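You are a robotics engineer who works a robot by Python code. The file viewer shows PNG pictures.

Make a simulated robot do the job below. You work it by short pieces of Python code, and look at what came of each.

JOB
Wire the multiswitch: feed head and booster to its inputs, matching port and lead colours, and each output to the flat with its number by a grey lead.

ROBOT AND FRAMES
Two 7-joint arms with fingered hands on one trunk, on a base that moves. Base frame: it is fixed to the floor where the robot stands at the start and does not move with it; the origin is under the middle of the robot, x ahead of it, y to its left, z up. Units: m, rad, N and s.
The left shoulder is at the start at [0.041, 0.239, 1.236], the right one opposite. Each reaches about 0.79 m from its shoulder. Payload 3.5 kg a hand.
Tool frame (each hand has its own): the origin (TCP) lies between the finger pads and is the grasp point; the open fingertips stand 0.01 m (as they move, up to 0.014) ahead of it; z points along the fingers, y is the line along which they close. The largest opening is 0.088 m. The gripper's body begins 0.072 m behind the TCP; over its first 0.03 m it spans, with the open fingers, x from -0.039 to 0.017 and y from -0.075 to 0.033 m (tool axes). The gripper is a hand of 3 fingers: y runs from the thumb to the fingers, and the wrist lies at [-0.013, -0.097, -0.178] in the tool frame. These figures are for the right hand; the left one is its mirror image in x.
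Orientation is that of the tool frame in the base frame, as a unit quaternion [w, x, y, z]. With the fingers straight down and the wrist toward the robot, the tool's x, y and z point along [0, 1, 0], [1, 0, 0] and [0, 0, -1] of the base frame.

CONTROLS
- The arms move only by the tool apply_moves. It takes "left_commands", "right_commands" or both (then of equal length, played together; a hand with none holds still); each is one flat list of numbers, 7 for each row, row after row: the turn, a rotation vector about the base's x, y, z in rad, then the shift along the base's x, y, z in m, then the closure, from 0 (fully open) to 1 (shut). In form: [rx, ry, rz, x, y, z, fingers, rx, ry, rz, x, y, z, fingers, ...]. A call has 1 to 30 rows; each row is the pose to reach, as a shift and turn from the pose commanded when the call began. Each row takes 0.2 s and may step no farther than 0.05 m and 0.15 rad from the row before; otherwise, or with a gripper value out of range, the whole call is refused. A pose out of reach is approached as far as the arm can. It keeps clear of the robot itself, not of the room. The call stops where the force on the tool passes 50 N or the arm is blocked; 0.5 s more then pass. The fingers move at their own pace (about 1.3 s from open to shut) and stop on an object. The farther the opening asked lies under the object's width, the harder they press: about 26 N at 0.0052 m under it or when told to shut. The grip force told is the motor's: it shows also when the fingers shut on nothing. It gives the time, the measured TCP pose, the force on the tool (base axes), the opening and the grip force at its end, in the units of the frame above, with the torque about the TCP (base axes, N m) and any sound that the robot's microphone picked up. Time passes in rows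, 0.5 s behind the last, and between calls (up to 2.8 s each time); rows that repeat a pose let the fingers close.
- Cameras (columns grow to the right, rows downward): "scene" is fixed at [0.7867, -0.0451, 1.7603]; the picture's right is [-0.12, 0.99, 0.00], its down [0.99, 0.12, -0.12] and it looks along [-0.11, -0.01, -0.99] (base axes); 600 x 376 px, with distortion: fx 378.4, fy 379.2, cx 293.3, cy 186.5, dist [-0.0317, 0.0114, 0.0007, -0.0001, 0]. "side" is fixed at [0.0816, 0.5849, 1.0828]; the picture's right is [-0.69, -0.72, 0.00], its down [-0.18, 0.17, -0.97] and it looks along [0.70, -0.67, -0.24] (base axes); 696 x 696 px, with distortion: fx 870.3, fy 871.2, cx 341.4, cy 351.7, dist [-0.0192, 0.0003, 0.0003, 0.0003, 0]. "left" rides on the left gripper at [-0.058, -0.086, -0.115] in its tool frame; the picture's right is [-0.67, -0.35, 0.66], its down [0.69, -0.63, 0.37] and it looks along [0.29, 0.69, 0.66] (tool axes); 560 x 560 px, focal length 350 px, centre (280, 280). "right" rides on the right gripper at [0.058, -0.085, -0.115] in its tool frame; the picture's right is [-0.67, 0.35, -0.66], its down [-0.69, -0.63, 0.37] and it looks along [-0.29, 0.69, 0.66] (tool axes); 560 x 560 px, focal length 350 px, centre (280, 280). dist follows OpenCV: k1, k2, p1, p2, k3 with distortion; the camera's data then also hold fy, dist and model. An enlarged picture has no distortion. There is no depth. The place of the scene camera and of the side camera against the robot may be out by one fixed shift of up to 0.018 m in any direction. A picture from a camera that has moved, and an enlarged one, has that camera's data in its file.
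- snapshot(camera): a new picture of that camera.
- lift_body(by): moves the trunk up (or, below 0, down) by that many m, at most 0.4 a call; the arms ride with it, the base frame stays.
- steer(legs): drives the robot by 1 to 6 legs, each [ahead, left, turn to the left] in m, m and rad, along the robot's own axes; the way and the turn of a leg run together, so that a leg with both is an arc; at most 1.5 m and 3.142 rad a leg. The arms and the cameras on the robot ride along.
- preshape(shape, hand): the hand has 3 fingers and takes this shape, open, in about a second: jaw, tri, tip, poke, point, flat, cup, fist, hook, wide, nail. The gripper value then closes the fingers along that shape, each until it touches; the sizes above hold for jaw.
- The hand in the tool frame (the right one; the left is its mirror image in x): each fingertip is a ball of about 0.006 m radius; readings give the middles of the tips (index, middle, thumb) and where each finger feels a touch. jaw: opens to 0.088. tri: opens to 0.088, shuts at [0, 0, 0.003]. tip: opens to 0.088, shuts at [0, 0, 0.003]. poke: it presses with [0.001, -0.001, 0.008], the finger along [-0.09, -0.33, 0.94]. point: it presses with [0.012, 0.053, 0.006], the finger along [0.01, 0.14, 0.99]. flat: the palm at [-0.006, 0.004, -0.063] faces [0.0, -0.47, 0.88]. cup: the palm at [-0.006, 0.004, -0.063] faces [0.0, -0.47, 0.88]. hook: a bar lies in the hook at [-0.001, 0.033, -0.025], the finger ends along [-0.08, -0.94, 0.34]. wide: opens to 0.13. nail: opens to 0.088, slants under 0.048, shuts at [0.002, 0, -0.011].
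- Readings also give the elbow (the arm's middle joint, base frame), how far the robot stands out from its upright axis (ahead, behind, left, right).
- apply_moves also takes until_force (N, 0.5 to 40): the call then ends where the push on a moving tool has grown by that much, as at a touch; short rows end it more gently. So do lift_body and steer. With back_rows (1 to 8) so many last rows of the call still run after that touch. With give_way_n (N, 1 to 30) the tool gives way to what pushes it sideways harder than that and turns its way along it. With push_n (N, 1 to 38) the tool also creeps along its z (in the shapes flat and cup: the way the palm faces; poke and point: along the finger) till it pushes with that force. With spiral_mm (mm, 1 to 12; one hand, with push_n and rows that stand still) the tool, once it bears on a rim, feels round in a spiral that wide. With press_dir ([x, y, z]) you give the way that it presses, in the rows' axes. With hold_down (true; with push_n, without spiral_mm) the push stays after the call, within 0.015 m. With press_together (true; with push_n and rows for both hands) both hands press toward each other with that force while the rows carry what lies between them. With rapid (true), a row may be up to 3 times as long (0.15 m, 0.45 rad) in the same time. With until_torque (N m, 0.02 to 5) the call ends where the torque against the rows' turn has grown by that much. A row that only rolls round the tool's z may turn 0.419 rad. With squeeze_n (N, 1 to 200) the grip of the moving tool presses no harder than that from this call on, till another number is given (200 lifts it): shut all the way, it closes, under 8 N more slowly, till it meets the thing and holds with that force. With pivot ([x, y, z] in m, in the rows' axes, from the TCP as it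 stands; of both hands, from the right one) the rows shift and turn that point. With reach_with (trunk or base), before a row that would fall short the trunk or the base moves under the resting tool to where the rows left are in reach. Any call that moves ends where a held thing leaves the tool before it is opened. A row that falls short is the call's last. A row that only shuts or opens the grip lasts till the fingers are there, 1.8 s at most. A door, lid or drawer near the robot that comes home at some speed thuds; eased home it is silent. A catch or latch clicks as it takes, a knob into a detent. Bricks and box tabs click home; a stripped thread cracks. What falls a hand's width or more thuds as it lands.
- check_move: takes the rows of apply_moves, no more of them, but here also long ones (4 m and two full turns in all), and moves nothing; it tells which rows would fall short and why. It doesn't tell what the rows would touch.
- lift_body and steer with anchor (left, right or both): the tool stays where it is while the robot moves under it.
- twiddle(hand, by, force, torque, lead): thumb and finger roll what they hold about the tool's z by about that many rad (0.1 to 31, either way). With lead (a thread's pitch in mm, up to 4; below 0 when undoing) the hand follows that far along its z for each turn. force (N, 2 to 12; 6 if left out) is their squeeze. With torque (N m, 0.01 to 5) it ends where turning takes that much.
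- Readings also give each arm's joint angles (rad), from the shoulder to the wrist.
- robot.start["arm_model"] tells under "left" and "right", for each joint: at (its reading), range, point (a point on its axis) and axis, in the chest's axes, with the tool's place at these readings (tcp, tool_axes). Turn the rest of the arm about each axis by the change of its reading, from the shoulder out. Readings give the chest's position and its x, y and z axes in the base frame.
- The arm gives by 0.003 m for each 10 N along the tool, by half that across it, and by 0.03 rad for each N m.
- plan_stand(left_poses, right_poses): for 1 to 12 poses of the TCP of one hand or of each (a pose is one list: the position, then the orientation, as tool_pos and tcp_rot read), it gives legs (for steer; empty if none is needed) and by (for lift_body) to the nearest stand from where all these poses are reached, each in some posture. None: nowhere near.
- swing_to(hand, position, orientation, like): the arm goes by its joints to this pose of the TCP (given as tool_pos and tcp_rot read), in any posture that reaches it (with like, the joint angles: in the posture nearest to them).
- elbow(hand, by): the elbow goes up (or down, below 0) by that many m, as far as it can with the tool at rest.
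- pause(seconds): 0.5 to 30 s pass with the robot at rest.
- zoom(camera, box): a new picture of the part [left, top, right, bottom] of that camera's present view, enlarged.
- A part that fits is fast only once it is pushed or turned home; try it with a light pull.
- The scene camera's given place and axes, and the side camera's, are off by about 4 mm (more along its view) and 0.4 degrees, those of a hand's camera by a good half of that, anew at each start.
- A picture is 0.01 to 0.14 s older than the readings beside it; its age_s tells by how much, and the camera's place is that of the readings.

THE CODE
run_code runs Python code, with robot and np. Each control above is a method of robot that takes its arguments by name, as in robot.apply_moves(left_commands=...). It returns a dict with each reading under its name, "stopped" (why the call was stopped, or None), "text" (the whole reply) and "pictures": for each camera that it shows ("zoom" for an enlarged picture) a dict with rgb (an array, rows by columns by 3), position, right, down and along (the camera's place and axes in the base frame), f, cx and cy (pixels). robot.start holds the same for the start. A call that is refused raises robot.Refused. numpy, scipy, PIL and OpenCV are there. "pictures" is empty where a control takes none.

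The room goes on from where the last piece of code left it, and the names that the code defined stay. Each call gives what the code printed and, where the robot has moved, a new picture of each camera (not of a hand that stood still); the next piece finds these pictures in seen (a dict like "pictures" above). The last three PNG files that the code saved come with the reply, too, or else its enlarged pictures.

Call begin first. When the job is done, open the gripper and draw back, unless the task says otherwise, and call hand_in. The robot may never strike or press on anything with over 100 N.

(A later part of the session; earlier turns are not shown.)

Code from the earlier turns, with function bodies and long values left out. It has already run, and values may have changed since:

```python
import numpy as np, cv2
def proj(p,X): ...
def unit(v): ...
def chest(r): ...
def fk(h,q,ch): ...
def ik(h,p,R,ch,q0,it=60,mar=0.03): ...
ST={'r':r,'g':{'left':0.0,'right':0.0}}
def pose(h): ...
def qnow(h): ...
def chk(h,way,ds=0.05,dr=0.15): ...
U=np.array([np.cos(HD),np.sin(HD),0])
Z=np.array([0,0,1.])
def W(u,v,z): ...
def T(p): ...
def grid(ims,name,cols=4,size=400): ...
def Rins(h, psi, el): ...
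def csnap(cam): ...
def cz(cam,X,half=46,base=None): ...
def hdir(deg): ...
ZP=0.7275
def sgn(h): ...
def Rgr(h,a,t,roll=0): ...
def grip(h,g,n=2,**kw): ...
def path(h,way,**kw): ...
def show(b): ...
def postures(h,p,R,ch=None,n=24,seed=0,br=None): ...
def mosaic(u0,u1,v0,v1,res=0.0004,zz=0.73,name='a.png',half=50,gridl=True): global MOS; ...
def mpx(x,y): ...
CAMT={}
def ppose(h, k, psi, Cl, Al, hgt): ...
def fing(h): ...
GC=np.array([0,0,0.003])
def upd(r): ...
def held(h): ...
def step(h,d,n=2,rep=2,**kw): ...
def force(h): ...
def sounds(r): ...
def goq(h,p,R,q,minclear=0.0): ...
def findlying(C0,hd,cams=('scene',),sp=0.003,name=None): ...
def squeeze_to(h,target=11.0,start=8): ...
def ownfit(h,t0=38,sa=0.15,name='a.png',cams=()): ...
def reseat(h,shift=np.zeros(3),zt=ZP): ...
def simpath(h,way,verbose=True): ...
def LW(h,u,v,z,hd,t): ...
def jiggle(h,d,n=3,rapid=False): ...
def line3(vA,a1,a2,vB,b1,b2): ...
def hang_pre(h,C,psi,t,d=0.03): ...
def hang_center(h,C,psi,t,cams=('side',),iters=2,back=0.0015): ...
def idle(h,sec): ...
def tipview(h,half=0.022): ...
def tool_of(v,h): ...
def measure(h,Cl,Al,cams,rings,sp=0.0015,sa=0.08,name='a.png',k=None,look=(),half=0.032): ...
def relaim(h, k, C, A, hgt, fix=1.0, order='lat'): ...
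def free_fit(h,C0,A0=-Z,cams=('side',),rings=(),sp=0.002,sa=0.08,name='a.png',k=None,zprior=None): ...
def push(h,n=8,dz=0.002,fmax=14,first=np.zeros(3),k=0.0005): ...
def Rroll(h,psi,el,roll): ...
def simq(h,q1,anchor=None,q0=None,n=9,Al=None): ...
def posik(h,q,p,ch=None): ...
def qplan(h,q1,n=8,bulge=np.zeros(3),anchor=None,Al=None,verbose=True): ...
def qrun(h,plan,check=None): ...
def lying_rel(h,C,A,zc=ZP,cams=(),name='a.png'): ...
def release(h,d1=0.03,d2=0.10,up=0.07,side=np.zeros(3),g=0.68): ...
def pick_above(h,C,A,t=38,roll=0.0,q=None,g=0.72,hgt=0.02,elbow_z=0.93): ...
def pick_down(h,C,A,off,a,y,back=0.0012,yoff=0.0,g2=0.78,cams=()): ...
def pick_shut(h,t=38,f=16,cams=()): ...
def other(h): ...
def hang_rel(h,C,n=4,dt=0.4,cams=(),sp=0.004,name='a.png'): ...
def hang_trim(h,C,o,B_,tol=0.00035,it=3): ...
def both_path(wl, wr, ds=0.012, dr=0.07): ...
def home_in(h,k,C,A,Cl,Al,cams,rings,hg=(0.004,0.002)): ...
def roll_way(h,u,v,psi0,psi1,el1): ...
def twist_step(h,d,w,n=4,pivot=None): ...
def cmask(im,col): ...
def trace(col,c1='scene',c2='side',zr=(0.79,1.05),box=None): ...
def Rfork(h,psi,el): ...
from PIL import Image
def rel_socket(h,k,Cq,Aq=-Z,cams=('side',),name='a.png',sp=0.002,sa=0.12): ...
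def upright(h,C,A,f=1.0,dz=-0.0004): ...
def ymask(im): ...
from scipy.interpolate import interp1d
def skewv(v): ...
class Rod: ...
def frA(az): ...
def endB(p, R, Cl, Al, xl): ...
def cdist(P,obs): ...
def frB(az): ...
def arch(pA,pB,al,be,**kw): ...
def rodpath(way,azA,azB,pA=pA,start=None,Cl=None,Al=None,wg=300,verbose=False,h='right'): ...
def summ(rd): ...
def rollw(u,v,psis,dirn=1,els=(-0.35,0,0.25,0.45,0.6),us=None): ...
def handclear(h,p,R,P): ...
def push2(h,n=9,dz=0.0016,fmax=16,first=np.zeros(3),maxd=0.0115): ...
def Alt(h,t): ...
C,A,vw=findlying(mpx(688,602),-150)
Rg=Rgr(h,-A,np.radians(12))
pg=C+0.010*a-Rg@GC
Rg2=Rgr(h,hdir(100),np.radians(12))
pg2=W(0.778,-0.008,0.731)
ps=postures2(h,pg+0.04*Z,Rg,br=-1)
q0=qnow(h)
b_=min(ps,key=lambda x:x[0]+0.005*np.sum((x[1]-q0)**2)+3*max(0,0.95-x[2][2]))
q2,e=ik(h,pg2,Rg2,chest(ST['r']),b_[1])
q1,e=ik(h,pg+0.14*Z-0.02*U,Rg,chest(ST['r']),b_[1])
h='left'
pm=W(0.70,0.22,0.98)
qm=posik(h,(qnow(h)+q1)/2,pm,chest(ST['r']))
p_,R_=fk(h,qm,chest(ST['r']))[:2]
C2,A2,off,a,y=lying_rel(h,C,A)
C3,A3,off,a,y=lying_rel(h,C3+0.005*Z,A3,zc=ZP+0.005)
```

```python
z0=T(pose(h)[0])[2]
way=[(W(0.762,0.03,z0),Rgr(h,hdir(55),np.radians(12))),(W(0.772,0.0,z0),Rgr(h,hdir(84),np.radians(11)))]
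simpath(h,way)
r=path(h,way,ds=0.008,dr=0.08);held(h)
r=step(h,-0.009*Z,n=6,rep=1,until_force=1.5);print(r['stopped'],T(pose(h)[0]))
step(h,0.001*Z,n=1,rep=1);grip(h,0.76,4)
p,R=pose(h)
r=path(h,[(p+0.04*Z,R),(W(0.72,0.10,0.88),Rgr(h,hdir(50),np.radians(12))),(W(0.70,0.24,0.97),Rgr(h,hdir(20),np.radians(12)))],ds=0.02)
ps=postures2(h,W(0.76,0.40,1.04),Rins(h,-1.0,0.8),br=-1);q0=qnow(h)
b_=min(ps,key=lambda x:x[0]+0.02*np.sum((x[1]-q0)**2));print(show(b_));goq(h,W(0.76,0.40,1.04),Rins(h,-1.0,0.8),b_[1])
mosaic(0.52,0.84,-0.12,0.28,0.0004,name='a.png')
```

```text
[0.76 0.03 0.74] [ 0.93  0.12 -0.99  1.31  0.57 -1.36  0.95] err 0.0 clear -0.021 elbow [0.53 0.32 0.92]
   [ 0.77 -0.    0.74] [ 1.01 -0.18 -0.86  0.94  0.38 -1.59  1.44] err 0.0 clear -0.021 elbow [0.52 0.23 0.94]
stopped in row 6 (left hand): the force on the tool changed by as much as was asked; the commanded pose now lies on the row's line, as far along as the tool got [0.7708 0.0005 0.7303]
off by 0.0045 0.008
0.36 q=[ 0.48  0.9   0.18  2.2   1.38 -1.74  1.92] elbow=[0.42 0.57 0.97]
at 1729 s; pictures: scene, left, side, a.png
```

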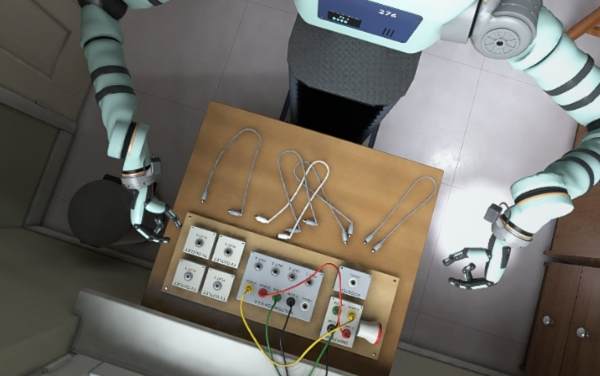

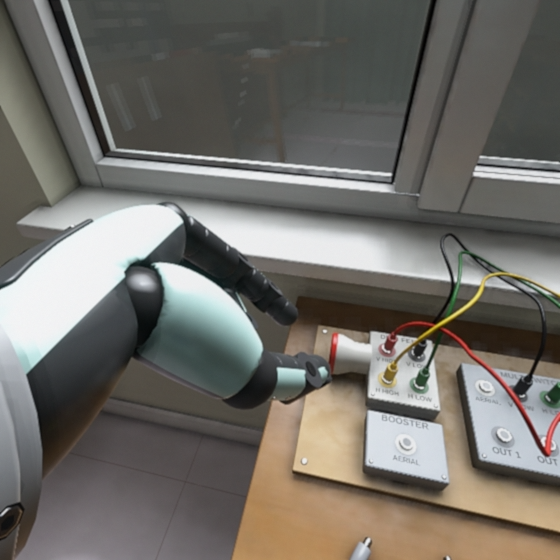

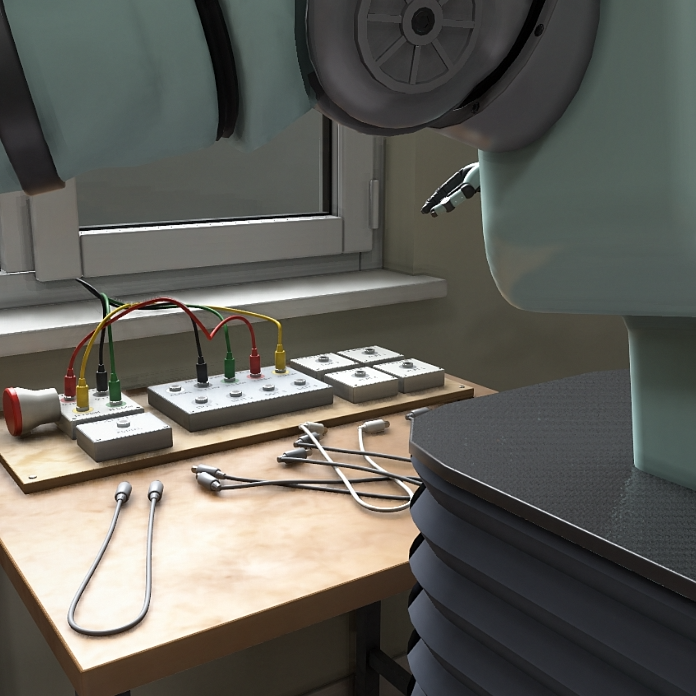

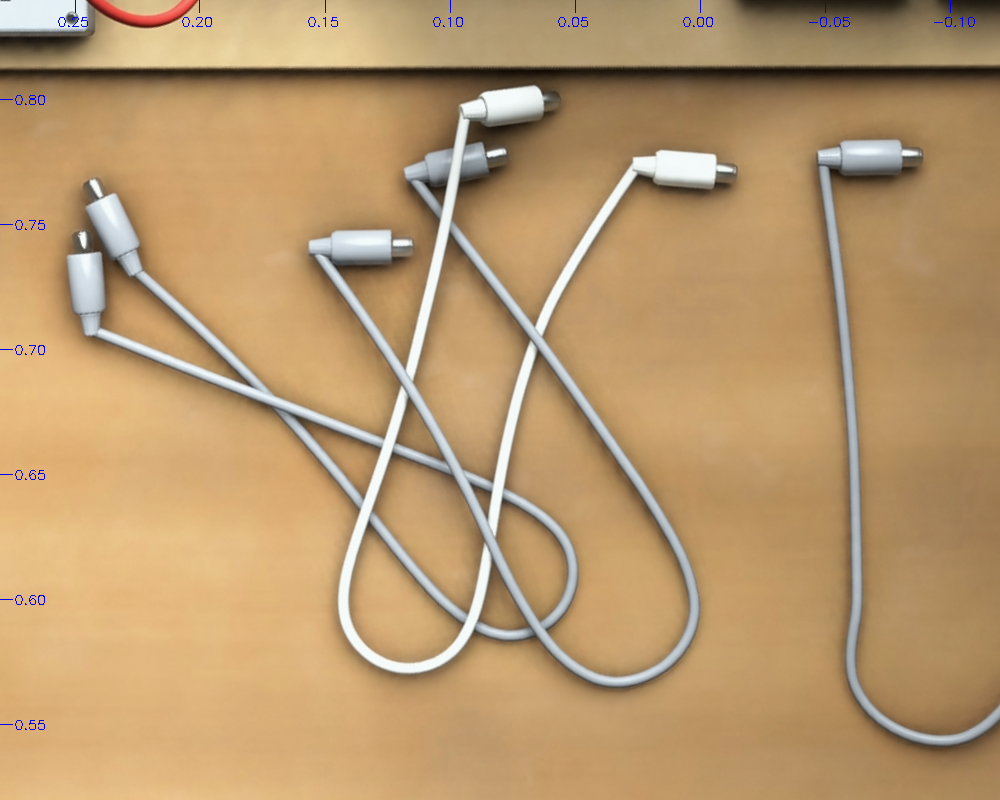

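```python
h='right'
redC=np.array([(0.979,0.3,0.80),(0.971,0.284,0.833),(0.949,0.259,0.855),(0.885,0.245,0.884),(0.85,0.233,0.888),(0.828,0.218,0.882),(0.824,0.2,0.861),(0.845,0.181,0.846),(0.876,0.164,0.84),(0.91,0.125,0.835),(0.942,0.077,0.82),(0.951,0.068,0.795)])
redD=interp1d(np.arange(len(redC)),redC,axis=0)(np.linspace(0,len(redC)-1,80))
def hclear(h,p,R,P):
    X=(np.array([W(*x) for x in P])-p)@R;s=sgn(h)
    # fingers taper toward the tips
    wy=np.clip(0.02+(-X[:,2])*0.6,0.02,0.057);wx=np.clip(0.008+(-X[:,2])*0.3,0.008,0.024)
    d=np.stack([np.abs(X[:,0])-wx,np.abs(X[:,1])-wy,np.maximum(X[:,2]-0.009,-0.109-X[:,2])],1)
    d1=(np.linalg.norm(np.maximum(d,0),axis=1)+np.minimum(d.max(1),0)).min()
    d2=np.linalg.norm(X-CAMT[h][0],axis=1).min()-0.025
    d3=min(np.linalg.norm(X-np.array([s*0.013,y_,z_]),axis=1).min()-r_ for y_,z_,r_ in((-0.045,-0.11,0.038),(-0.097,-0.178,0.05)))
    return np.round([d1,d2,d3],3)
for t in(18,24,30,38):
  for psi in(0.9,1.05,1.2,1.4):
    p,R=ppose(h,'Bwht',psi,GC,Alt(h,t),-0.009)
    ps=postures2(h,p,R,n=16);print(t,psi,'red clear',hclear(h,p,R,redD),hclear(h,p+0.016*Z,R,redD),show(ps[0]) if ps else None)
```

```text
18 0.9 red clear [0.018 0.078 0.062] [0.002 0.076 0.052] 1.09 q=[ 1.16 -0.24 -1.42  0.44  2.29  0.88  0.04] elbow=[0.52 0.01 0.96]
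18 1.05 red clear [0.013 0.066 0.052] [-0.002  0.065  0.041] 0.55 q=[ 1.14 -0.13 -1.4   0.58  2.24  0.74  0.08] elbow=[ 0.54 -0.02  0.96]
18 1.2 red clear [0.013 0.054 0.044] [0.003 0.054 0.031] 0.40 q=[ 1.11 -0.07 -1.3   0.6   2.07  0.52  0.21] elbow=[ 0.54 -0.03  0.96]
18 1.4 red clear [0.017 0.037 0.033] [0.004 0.039 0.02 ] 0.51 q=[ 1.24 -0.06 -1.66  0.47  1.72  0.41  0.99] elbow=[ 0.56 -0.03  0.98]
24 0.9 red clear [0.006 0.075 0.054] [-0.006  0.075  0.045] 0.86 q=[ 1.15 -0.2  -1.32  0.56  2.41  0.91 -0.23] elbow=[0.53 0.   0.97]
24 1.05 red clear [0.005 0.064 0.043] [-0.001  0.064  0.033] 0.54 q=[ 1.13 -0.1  -1.31  0.67  2.41  0.75 -0.23] elbow=[ 0.54 -0.02  0.96]
24 1.2 red clear [0.011 0.053 0.034] [0.002 0.053 0.023] 0.38 q=[ 1.11 -0.04 -1.24  0.69  2.38  0.52 -0.2 ] elbow=[ 0.54 -0.04  0.96]
24 1.4 red clear [0.013 0.037 0.023] [0.002 0.039 0.011] 0.31 q=[ 1.24  0.   -1.55  0.61  2.13  0.31  0.46] elbow=[ 0.56 -0.05  0.98]
30 0.9 red clear [0.002 0.074 0.047] [-0.004  0.075  0.04 ] 0.88 q=[ 1.06 -0.24 -0.96  0.6   2.3   0.88 -0.58] elbow=[0.52 0.01 0.95]
30 1.05 red clear [0.007 0.063 0.035] [-0.     0.065  0.027] 0.67 q=[ 1.05 -0.13 -1.03  0.71  2.45  0.73 -0.63] elbow=[ 0.53 -0.02  0.95]
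30 1.2 red clear [0.012 0.052 0.025] [0.002 0.054 0.015] 0.56 q=[ 1.   -0.11 -0.87  0.73 -0.34 -0.5   2.56] elbow=[ 0.53 -0.03  0.94]
30 1.4 red clear [0.012 0.038 0.014] [0.001 0.039 0.002] 0.37 q=[ 1.09 -0.02 -1.04  0.67 -0.12 -0.24  2.39] elbow=[ 0.55 -0.05  0.96]
38 0.9 red clear [0.003 0.076 0.039] [-0.004  0.079  0.035] 1.11 q=[ 1.12 -0.24 -0.96  0.59  2.49  0.96 -0.83] elbow=[0.52 0.01 0.97]
38 1.05 red clear [0.008 0.066 0.027] [-0.002  0.069  0.021] 0.78 q=[ 1.04 -0.18 -0.85  0.71 -0.19 -0.81  2.56] elbow=[ 0.52 -0.01  0.95]
38 1.2 red clear [0.014 0.055 0.015] [0.004 0.058 0.008] 0.41 q=[ 1.08 -0.08 -0.99  0.75 -0.02 -0.66  2.43] elbow=[ 0.54 -0.03  0.96]
38 1.4 red clear [0.013 0.041 0.002] [ 0.002  0.044 -0.008] 0.23 q=[ 1.2   0.01 -1.23  0.72  0.21 -0.4   2.31] elbow=[ 0.56 -0.05  0.98]
at 1729 s; pictures: none, as the robot has not moved
```

```python
h='right'
C,A,vw=findlying(mpx(685,171),-96)
Rg=Rgr(h,A,np.radians(32));pg=C-Rg@GC
ps=postures(h,pg+0.04*Z,Rg,br=-1);b_=min(ps,key=lambda x:x[0]+3*max(0,0.94-x[2][2]));print(show(b_))
pm=W(0.76,-0.10,1.0);qm,e=ik(h,pm,Rg,chest(ST['r']),b_[1]);simq(h,qm)
```

```text
lying [0.7725 0.0059 0.7275] -95.1 [0.82]
0.03 q=[ 0.99  0.31 -1.06  1.44  0.87 -2.24  1.78] elbow=[ 0.55 -0.16  0.95]
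  0.00 [ 0.85 -0.14  0.97] fingers [ 0.3   0.77 -0.56] tail [-0.05 -0.11  0.99] dist 0.000 clear 0.17
  0.12 [ 0.85 -0.07  1.08] fingers [0.27 0.94 0.2 ] tail [ 0.08 -0.84  0.54] dist 0.000 clear 0.27
  0.25 [ 0.86 -0.08  1.17] fingers [0.38 0.5  0.78] tail [ 0.13 -0.94 -0.31] dist 0.000 clear 0.28
  0.38 [ 0.89 -0.13  1.19] fingers [ 0.6  -0.17  0.78] tail [-0.03 -0.4  -0.92] dist 0.000 clear 0.28
  0.50 [ 0.9  -0.16  1.15] fingers [ 0.73 -0.62  0.29] tail [-0.27  0.32 -0.91] dist 0.000 clear 0.29
  0.62 [ 0.89 -0.17  1.09] fingers [ 0.63 -0.72 -0.29] tail [-0.36  0.8  -0.48] dist 0.000 clear 0.27
  0.75 [ 0.85 -0.15  1.03] fingers [ 0.36 -0.64 -0.68] tail [-0.23  0.97 -0.06] dist 0.000 clear 0.22
  0.88 [ 0.8  -0.12  1.  ] fingers [ 0.1  -0.55 -0.83] tail [-0.02  0.99  0.13] dist 0.000 clear 0.19
  1.00 [ 0.76 -0.1   1.  ] fingers [-0.05 -0.53 -0.85] tail [0.09 0.98 0.16] dist 0.000 clear 0.24
at 1729 s; pictures: 2659_zoom.png
```

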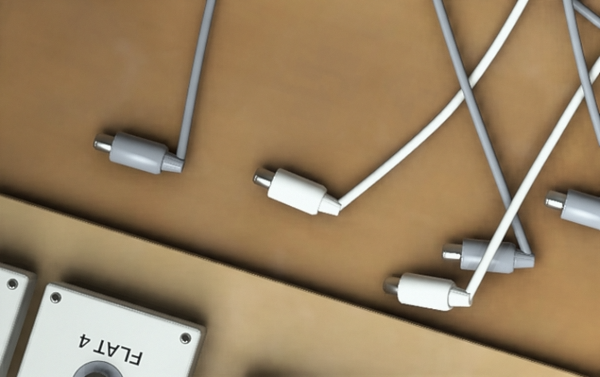

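```python
goq(h,pm,Rg,qm)
C2,A2,off,a,y=pick_above(h,C,A,t=32,q=b_[1],g=0.72)
C3,A3,off,a,y=pick_down(h,C2,A2,off,a,y,back=0.0015)
```

```text
q [ 0.94  0.29 -1.03  1.41  0.77 -2.19  1.72] elbow [ 0.5437 -0.1516  0.9364] F [ 0.4 -0.1 -0.4]
  plug [0.7729 0.0066 0.727 ] head -94.0 [0.6] | along 0.6, toward index 0.9, below 20.6 yaw err 1.0
  down: stopped in row 9 (right hand): [[0.0027, 0.0201, 0.0097], None, None] [0.4 0.2 1. ]
  plug [0.7736 0.0048 0.7271] head -93.9 [0.5] | along 2.1, toward index 0.3, below 0.1 yaw err 1.2
at 1741 s; pictures: scene, right, side, a.png, b.png
```

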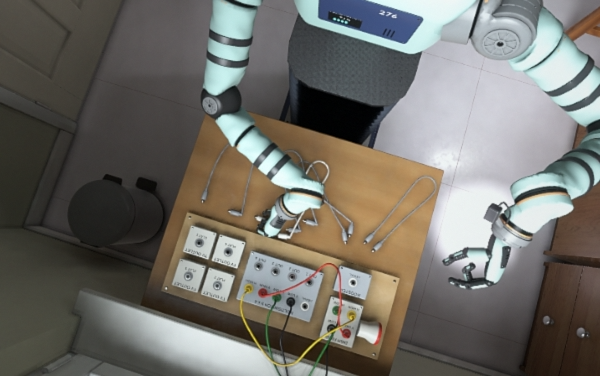

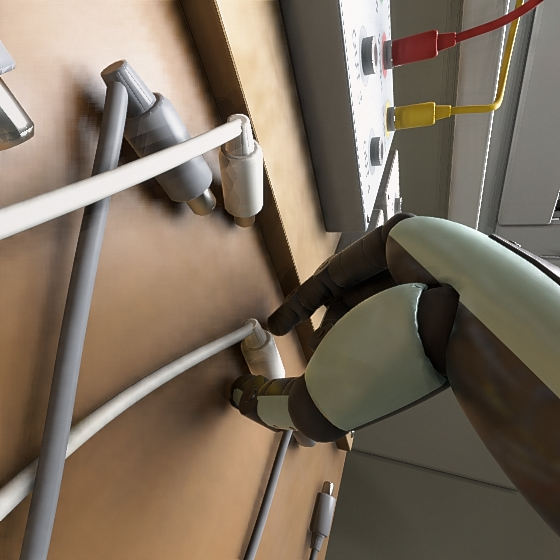

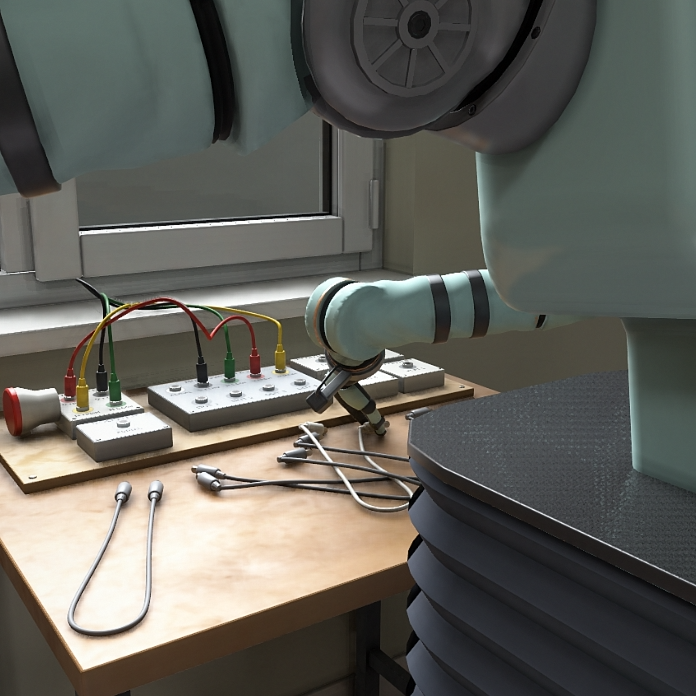

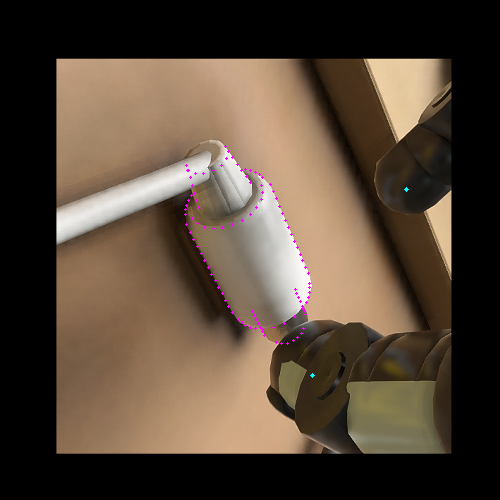

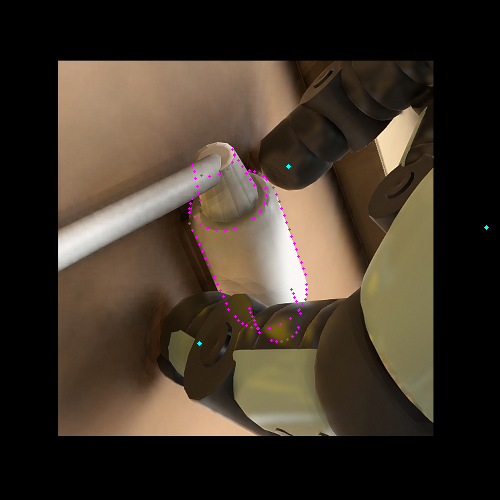

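```python
ClR,AlR,C,A=pick_shut(h,32,f=15)
way=[LW(h,0.765,0.01,0.79,-80,42),LW(h,0.745,0.02,0.87,-50,62),LW(h,0.73,0.04,0.97,-20,85),LW(h,0.72,0.06,1.06,0,98),LW(h,0.725,0.07,1.14,12,106)]
simpath(h,way);print(chk(h,way)['text'][:100])
```

```text
t 1743.6 w 0.0095 f 2.9 tips [[0.0011, 0.0099, 0.0044], [0.0005, -0.0116, 0.0017]] touch [[0.0014, 0.0075, 0.0058], None, [-0.0001, -0.0084, 0.0015]] F [0.55, -0.12, 2.28]
  t 1745.6 w 0.0094 f 7.1 tips [[0.001, 0.0099, 0.0019], [-0.0004, -0.012, 0.0022]] touch [[0.0005, 0.0058, 0.0035], None, [0.0015, -0.0069, 0.0022]] F [0.03, 0.15, -0.14]
  Cl [-0.001  -0.0005  0.003 ] Al [-0.8708 -0.025   0.4911] tilt 29.4 axis [-0.1137 -0.9924  0.0472] [0.66]
  rel. to GC: outward -0.5 mm, toward pin 0.9 mm
   [0.76 0.01 0.79] [ 0.98  0.36 -1.13  1.59  0.77 -2.25  1.56] err 0.0 clear 0.033 elbow [ 0.55 -0.17  0.95]
   [0.74 0.02 0.87] [ 1.13  0.56 -1.39  1.99  0.66 -2.23  1.27] err 0.0 clear 0.103 elbow [ 0.57 -0.21  1.  ]
   [0.73 0.04 0.97] [ 1.48  0.79 -1.76  2.32  0.26 -1.95  1.04] err 0.0 clear 0.154 elbow [ 0.6  -0.25  1.11]
   [0.72 0.06 1.06] [ 1.79  0.99 -1.96  2.44 -0.15 -1.57  0.99] err 0.0 clear 0.219 elbow [ 0.58 -0.27  1.21]
   [0.72 0.07 1.14] [ 2.01  1.15 -2.02  2.41 -0.46 -1.23  1.07] err 0.0 clear 0.285 elbow [ 0.55 -0.3   1.26]
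every row is in reach
right fingertips at the last pose, as now bent (base frame): [[0.727, -0.052,
at 1746 s; pictures: scene, right, side, a.png
```

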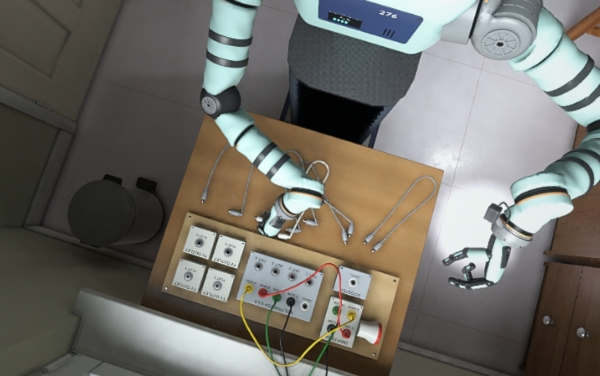

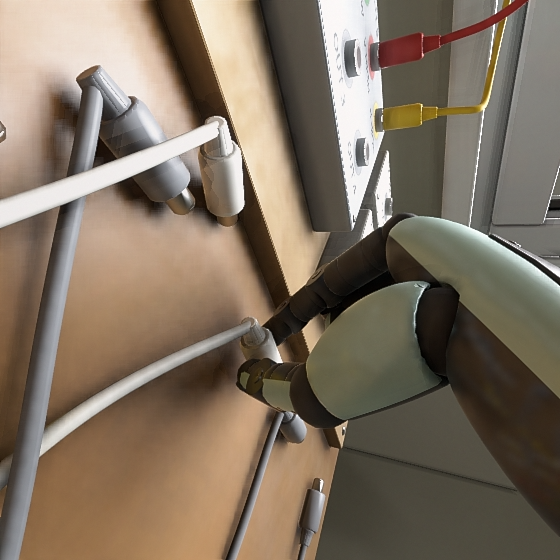

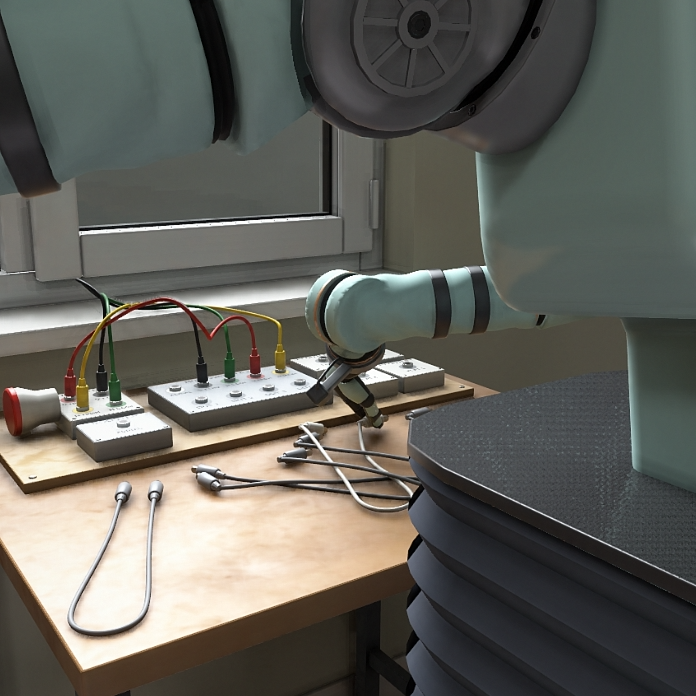

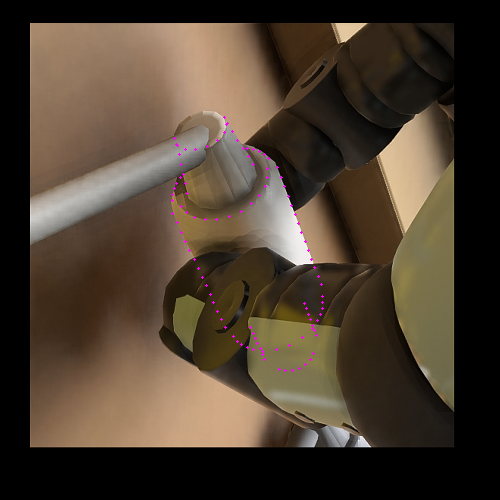

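```python
ims=[]
for w in way[:3]:
    r=path(h,[w],ds=0.01,dr=0.08);held(h);print(np.round(T(pose(h)[0]),3),np.round(force(h),1),r[h+'_gripper_width'],r[h+'_finger_force'],sounds(r))
ims.append(cz('side',W(0.70,0.07,0.80),130)['rgb'])
r=upd(robot.elbow(hand='right',by=-0.10));held(h);print(np.round(qnow(h),2))
r=path(h,[way[3]],ds=0.01,dr=0.08);held(h)
ims.append(cz('side',W(0.70,0.07,0.80),130)['rgb']);grid(ims,'a.png',2,600)
```

```text
[0.763 0.008 0.789] [0.4 0.6 1.3] 0.0094 6.4 []
[0.745 0.022 0.869] [-0.5  0.2  0. ] 0.0094 7.1 []
[0.733 0.038 0.971] [ 0.2  0.2 -0.1] 0.0094 7.0 []
[ 1.07  0.79 -1.34  2.32  0.06 -1.72  0.57]
at 1756 s; pictures: scene, right, side, a.png
```

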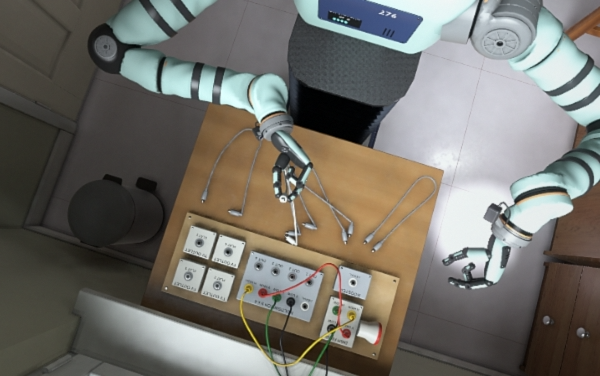

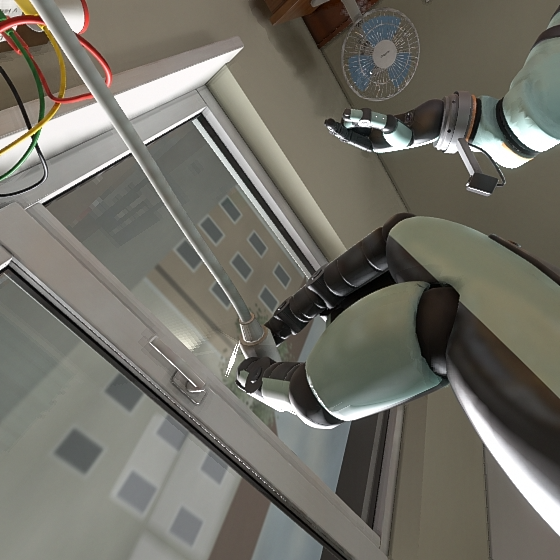

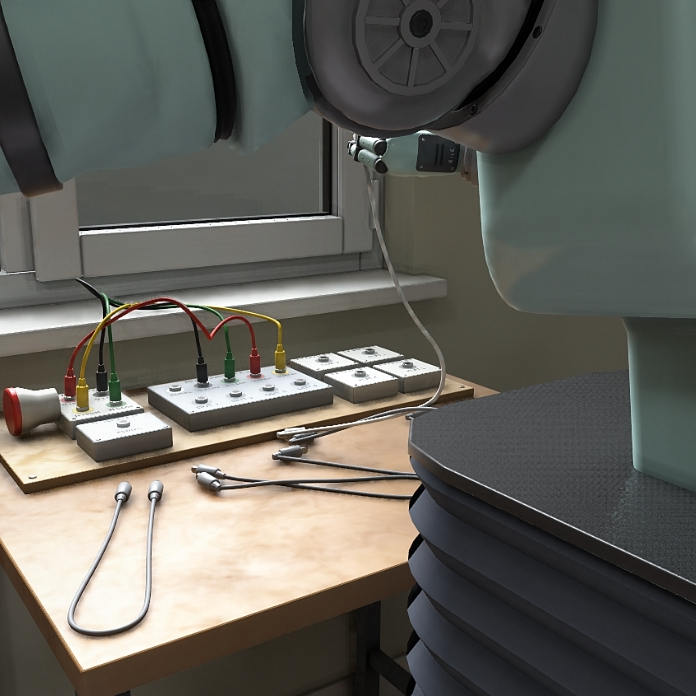

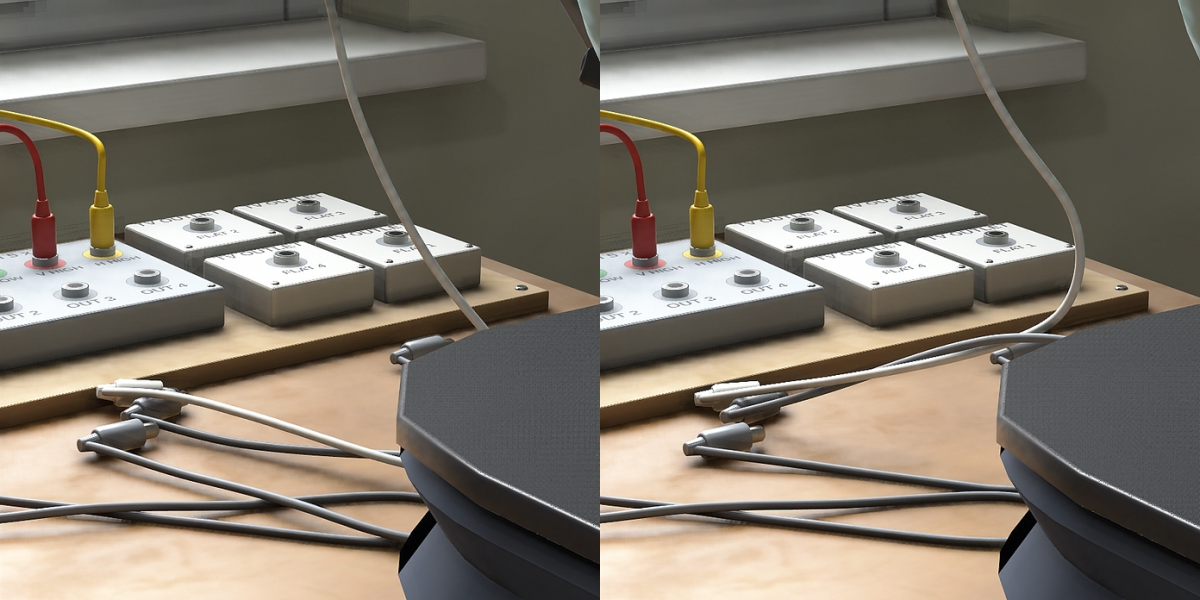

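```python
way=[LW(h,0.715,0.07,1.14,12,106),LW(h,0.71,0.075,1.21,18,112),LW(h,0.71,0.08,1.27,20,116)]
simpath(h,way);ims=[]
for w in way:
    r=path(h,[w],ds=0.009,dr=0.08);held(h);print(np.round(T(pose(h)[0]),3),np.round(force(h),1),r[h+'_gripper_width'],r[h+'_finger_force'],sounds(r))
    ims.append(cz('side',W(0.70,0.07,0.80),130)['rgb'])
grid(ims,'a.png',3,450)
```

```text
[0.72 0.07 1.14] [ 1.44  1.2  -1.37  2.45 -0.39 -0.93  0.57] err 0.0 clear 0.285 elbow [ 0.54 -0.34  1.16]
   [0.71 0.07 1.21] [ 1.53  1.28 -1.27  2.42 -0.47 -0.74  0.64] err 0.0 clear 0.346 elbow [ 0.52 -0.35  1.19]
   [0.71 0.08 1.27] [ 1.64  1.3  -1.2   2.37 -0.45 -0.65  0.67] err 0.0 clear 0.401 elbow [ 0.52 -0.35  1.21]
[0.714 0.071 1.141] [-0.1  0.1 -0.5] 0.0101 6.6 []
[0.712 0.075 1.211] [ 0.6 -0.5  0.6] 0.0082 6.7 []
[0.71 0.08 1.27] [ 0.2 -0.8 -0.2] 0.0089 6.9 []
at 1763 s; pictures: scene, right, side, a.png
```

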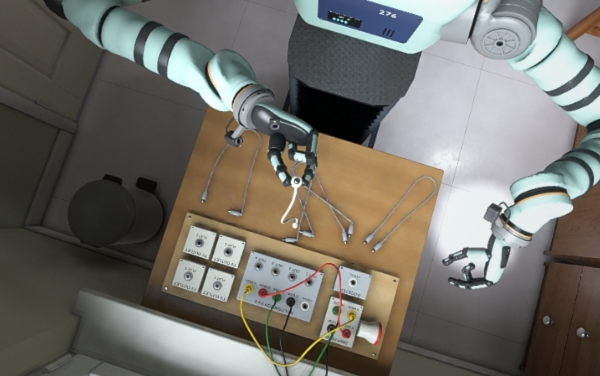

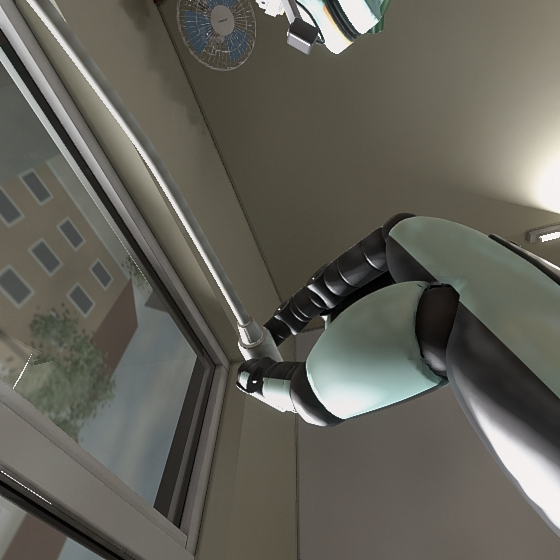

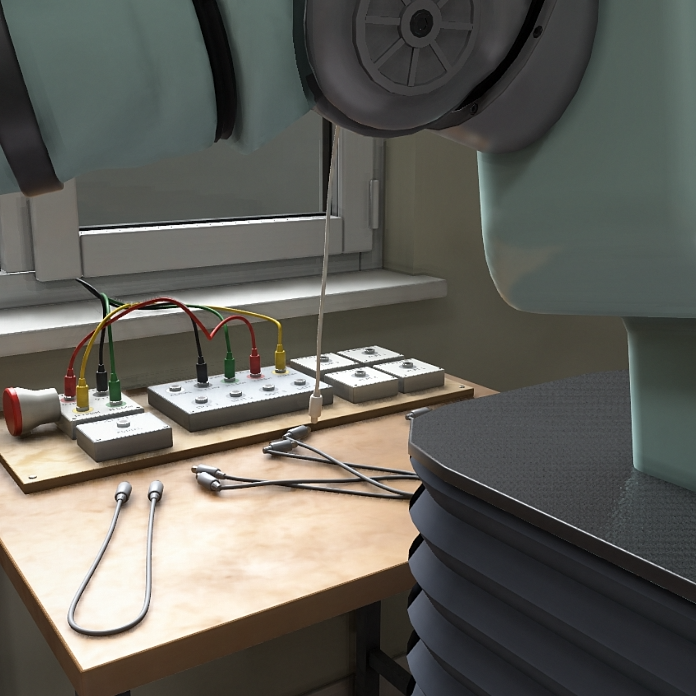

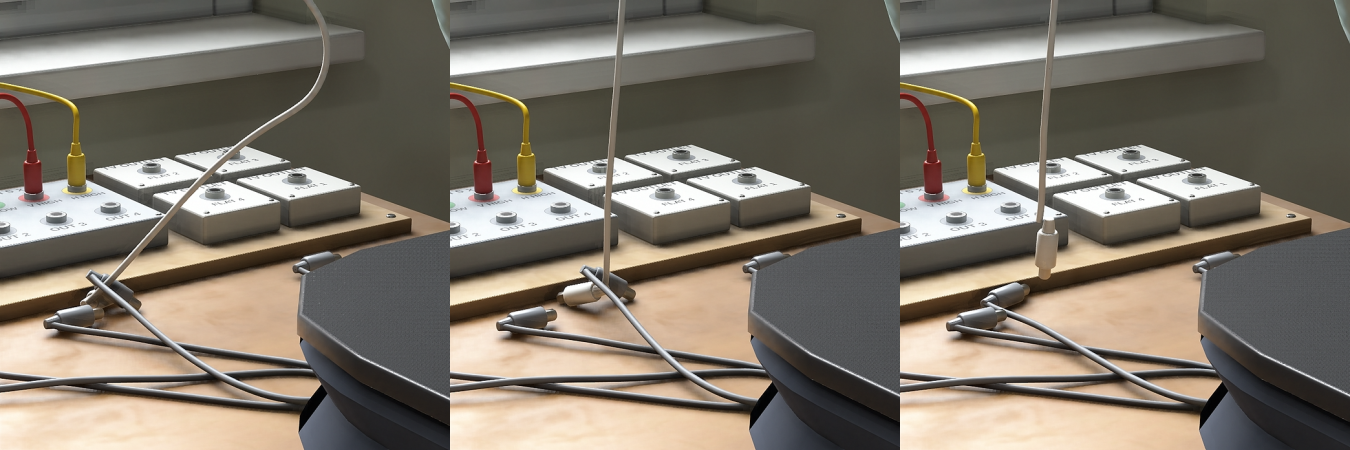

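```python
way=[LW(h,0.73,0.11,1.32,15,120),LW(h,0.758,0.155,1.338,10,120)]
r=path(h,way,ds=0.008,dr=0.05);held(h)
r=upd(robot.elbow(hand='right',by=-0.15));print(np.round(qnow(h),2),T(r['right_elbow']));fing(h)
idle(h,3.0)
ClR,AlR,C,A=measure(h,ClR,AlR,[h],[],sp=0.0015,sa=0.15,name='b.png')
sd=csnap('side');q=cz('scene',W(0.76,0.16,1.05),50);lf=csnap('left')
def drawline(v,P0,P1,col=(255,0,255)):
    im=v['rgb'].copy()
    for x,y in proj(v,np.linspace(P0,P1,26)): cv2.circle(im,(int(round(x)),int(round(y))),1,col,-1)
    return im
P0=C;P1=C-0.5*Z
Image.fromarray(np.hstack([drawline(sd,P0,P1)[:560,100:450],cv2.resize(drawline(q,P0,P1),(893,560))])).save('a.png')
```

```text
[ 1.45  0.66 -0.67  2.07  0.3  -0.83 -0.45] [ 0.6104 -0.2146  1.1153]
  t 1770.9 w 0.0084 f 6.5 tips [[-0.0001, 0.01, 0.0024], [0.0014, -0.01, 0.0022]] touch [[0.0001, 0.0071, 0.0029], None, [0.0012, -0.0064, 0.0021]] F [1.3, 0.5, -0.1]
  Cl [ 0.0001 -0.      0.002 ] Al [-0.8701 -0.0488  0.4904] tilt 29.4 axis [-0.0007 -0.0528  0.9986] [0.75]
  rel. to GC: outward -0.8 mm, toward pin -0.6 mm
at 1776 s; pictures: scene, right, side, b.png, a.png
```

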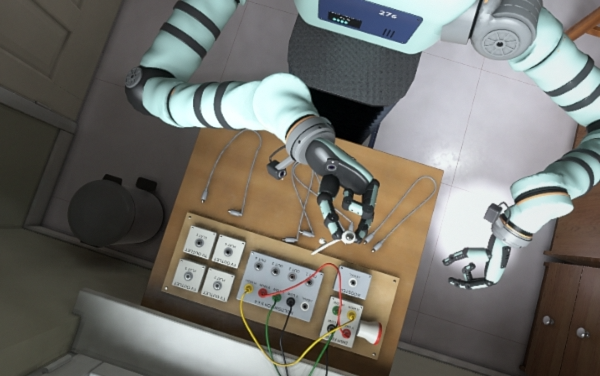

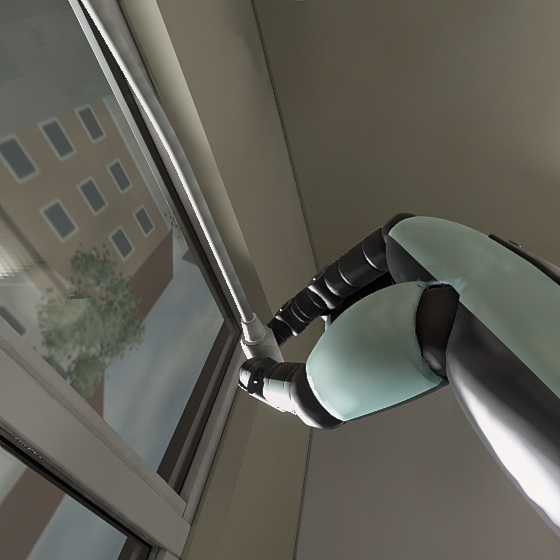

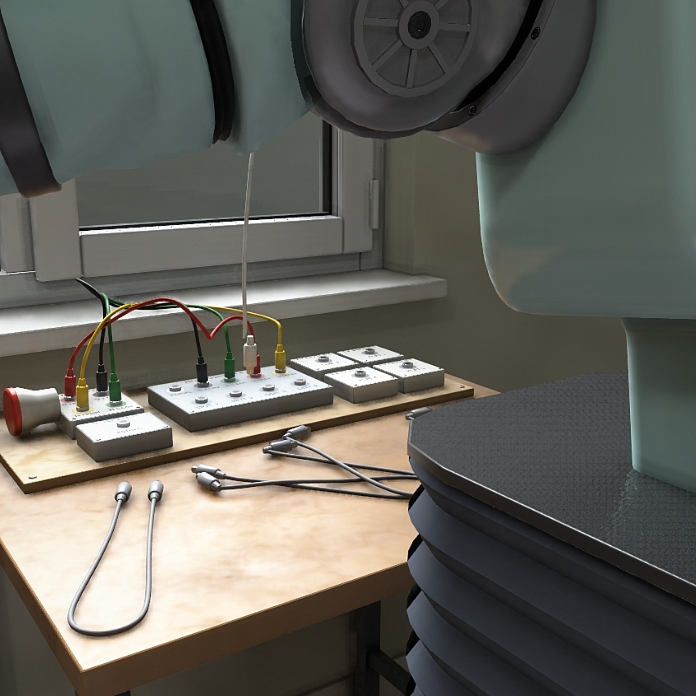

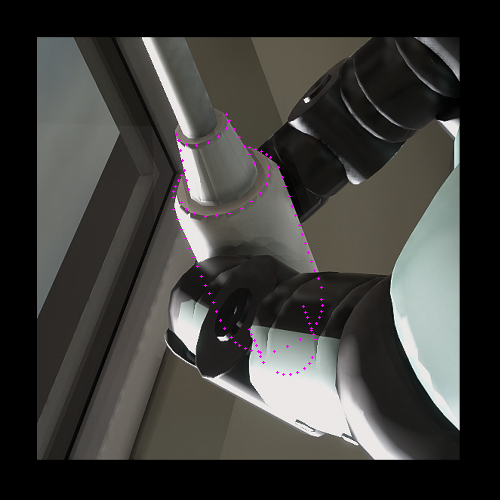

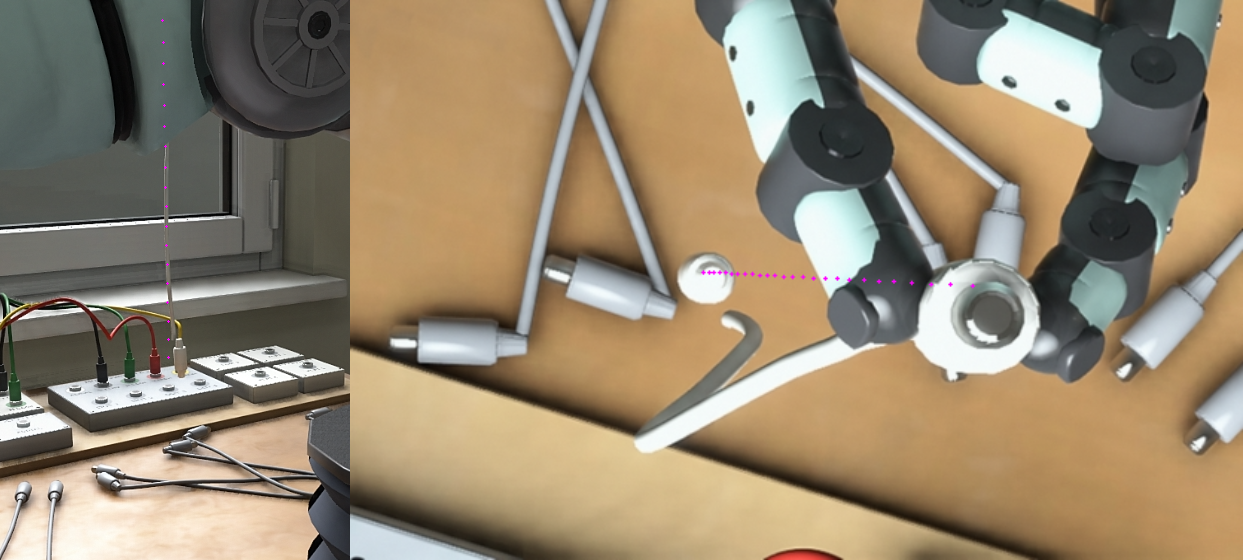

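```python
redP=trace('red')
for t in(55,62,68):
  for psi in(-0.35,-0.5,-0.7,-0.9,-1.2):
    p,R=ppose('left','Mwht',psi,GC,Alt('left',t),-0.009)
    ps=postures('left',p,R,n=10,br=-1);print(t,psi,'red clear',hclear('left',p,R,redD),show(ps[0]) if ps else None)
```

```text
[0.968 0.292 0.825] 9 u range [0.962 0.979]
[0.971 0.284 0.833] 21 u range [0.962 0.979]
[0.948 0.26  0.856] 2 u range [0.947 0.949]
[0.886 0.242 0.884] 10 u range [0.881 0.889]
[0.828 0.218 0.884] 3 u range [0.826 0.83 ]
[0.824 0.201 0.862] 6 u range [0.823 0.825]
[0.845 0.181 0.846] 3 u range [0.836 0.848]
[0.875 0.164 0.841] 3 u range [0.873 0.876]
[0.942 0.077 0.82 ] 14 u range [0.938 0.948]
[0.951 0.068 0.791] 5 u range [0.948 0.954]
55 -0.35 red clear [-0.011  0.045 -0.022] 0.68 q=[ 1.23  0.04 -0.84  0.53  0.35 -1.35  2.75] elbow=[0.58 0.28 1.  ]
55 -0.5 red clear [-0.003  0.044 -0.021] 0.23 q=[ 1.16  0.15 -0.86  0.73  0.36 -1.31  2.62] elbow=[0.58 0.31 0.98]
55 -0.7 red clear [-0.006  0.042 -0.01 ] 0.03 q=[ 1.1   0.25 -0.87  0.87  0.39 -1.16  2.4 ] elbow=[0.57 0.35 0.97]
55 -0.9 red clear [-0.01   0.039 -0.011] 0.02 q=[ 1.08  0.32 -0.87  0.92  0.45 -0.98  2.14] elbow=[0.57 0.37 0.97]
55 -1.2 red clear [-0.005  0.033 -0.012] 0.01 q=[ 1.1   0.4  -0.91  0.87  0.74 -0.68  1.61] elbow=[0.58 0.39 0.98]
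62 -0.35 red clear [-0.006  0.047 -0.012] None
62 -0.5 red clear [-0.003  0.046 -0.012] 0.16 q=[ 1.24  0.08 -0.83  0.56  0.45 -1.32  2.5 ] elbow=[0.58 0.29 1.  ]
62 -0.7 red clear [-0.006  0.045 -0.005] 0.03 q=[ 1.17  0.19 -0.85  0.75  0.48 -1.23  2.3 ] elbow=[0.58 0.33 0.99]
62 -0.9 red clear [-0.008  0.043 -0.   ] 0.02 q=[ 1.14  0.27 -0.86  0.84  0.54 -1.08  2.06] elbow=[0.58 0.35 0.98]
62 -1.2 red clear [ 0.     0.038 -0.014] 0.02 q=[ 1.14  0.35 -0.89  0.83  0.75 -0.83  1.58] elbow=[0.58 0.37 0.99]
68 -0.35 red clear [-0.003  0.05  -0.004] None
68 -0.5 red clear [-0.004  0.047 -0.004] None
68 -0.7 red clear [-0.005  0.045 -0.   ] 0.06 q=[ 1.24  0.13 -0.84  0.6   0.54 -1.26  2.21] elbow=[0.59 0.3  1.  ]
68 -0.9 red clear [0.003 0.044 0.007] 0.03 q=[ 1.19  0.22 -0.86  0.73  0.59 -1.15  1.99] elbow=[0.59 0.33 1.  ]
68 -1.2 red clear [ 0.011  0.041 -0.008] 0.02 q=[ 1.18  0.31 -0.88  0.78  0.75 -0.93  1.56] elbow=[0.59 0.36 1.  ]
at 1779 s; pictures: none, as the robot has not moved
```

```python
h='left';tL=64;psiG=-1.2
grip(h,0.62,2)
C0=W(0.757,0.157,0.838)
pre,R,pg=hang_pre(h,C0,psiG,tL,d=0.055)
way=[(W(0.73,0.31,0.95),Rins(h,-1.1,1.0)),(pre+0.015*Z,R)]
simpath(h,way);r=path(h,way,ds=0.02);print(np.round(qnow(h),2),T(r['left_elbow']))
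if T(r['left_elbow'])[2]<1.0: r=upd(robot.elbow(hand='left',by=0.06));print(np.round(qnow(h),2),T(r['left_elbow']))
idle('right',8)
o,Cs,B_=hang_rel('left',C0,5,cams=('side',),sp=0.006)
```

```text
[0.73 0.31 0.95] [ 0.62  1.09 -0.44  2.33  1.12 -1.63  2.22] err 0.0 clear 0.193 elbow [0.45 0.59 1.01]
   [0.74 0.21 0.86] [ 0.73  0.73 -0.78  2.13  0.84 -1.72  2.21] err 0.0 clear 0.1 elbow [0.49 0.51 0.95]
[ 0.72  0.73 -0.76  2.14  0.84 -1.73  2.2 ] [0.4874 0.507  0.9471]
[ 0.94  0.9  -1.03  2.15  0.86 -1.61  2.4 ] [0.5191 0.53   1.0106]
  outward 48.8 lateral 1.3 up -15.8 [0.75, 0.77] [0.758  0.164  0.8387] [ 0.017  -0.0082 -0.9998]
  outward 47.1 lateral -0.4 up -16.9 [0.66, 0.76] [0.7558 0.1649 0.8375] [ 0.012  -0.0065 -0.9999]
  outward 49.6 lateral 0.6 up -16.6 [0.72, 0.79] [0.7575 0.1629 0.8378] [ 0.0177 -0.0114 -0.9998]
  outward 48.5 lateral -1.0 up -16.8 [0.75, 0.77] [0.7557 0.1633 0.8376] [ 0.0147 -0.0062 -0.9999]
  outward 48.4 lateral -1.1 up -16.6 [0.74, 0.78] [0.7556 0.1634 0.8378] [ 0.0142 -0.0074 -0.9999]
at 1800 s; pictures: scene, left, side, a.png
```

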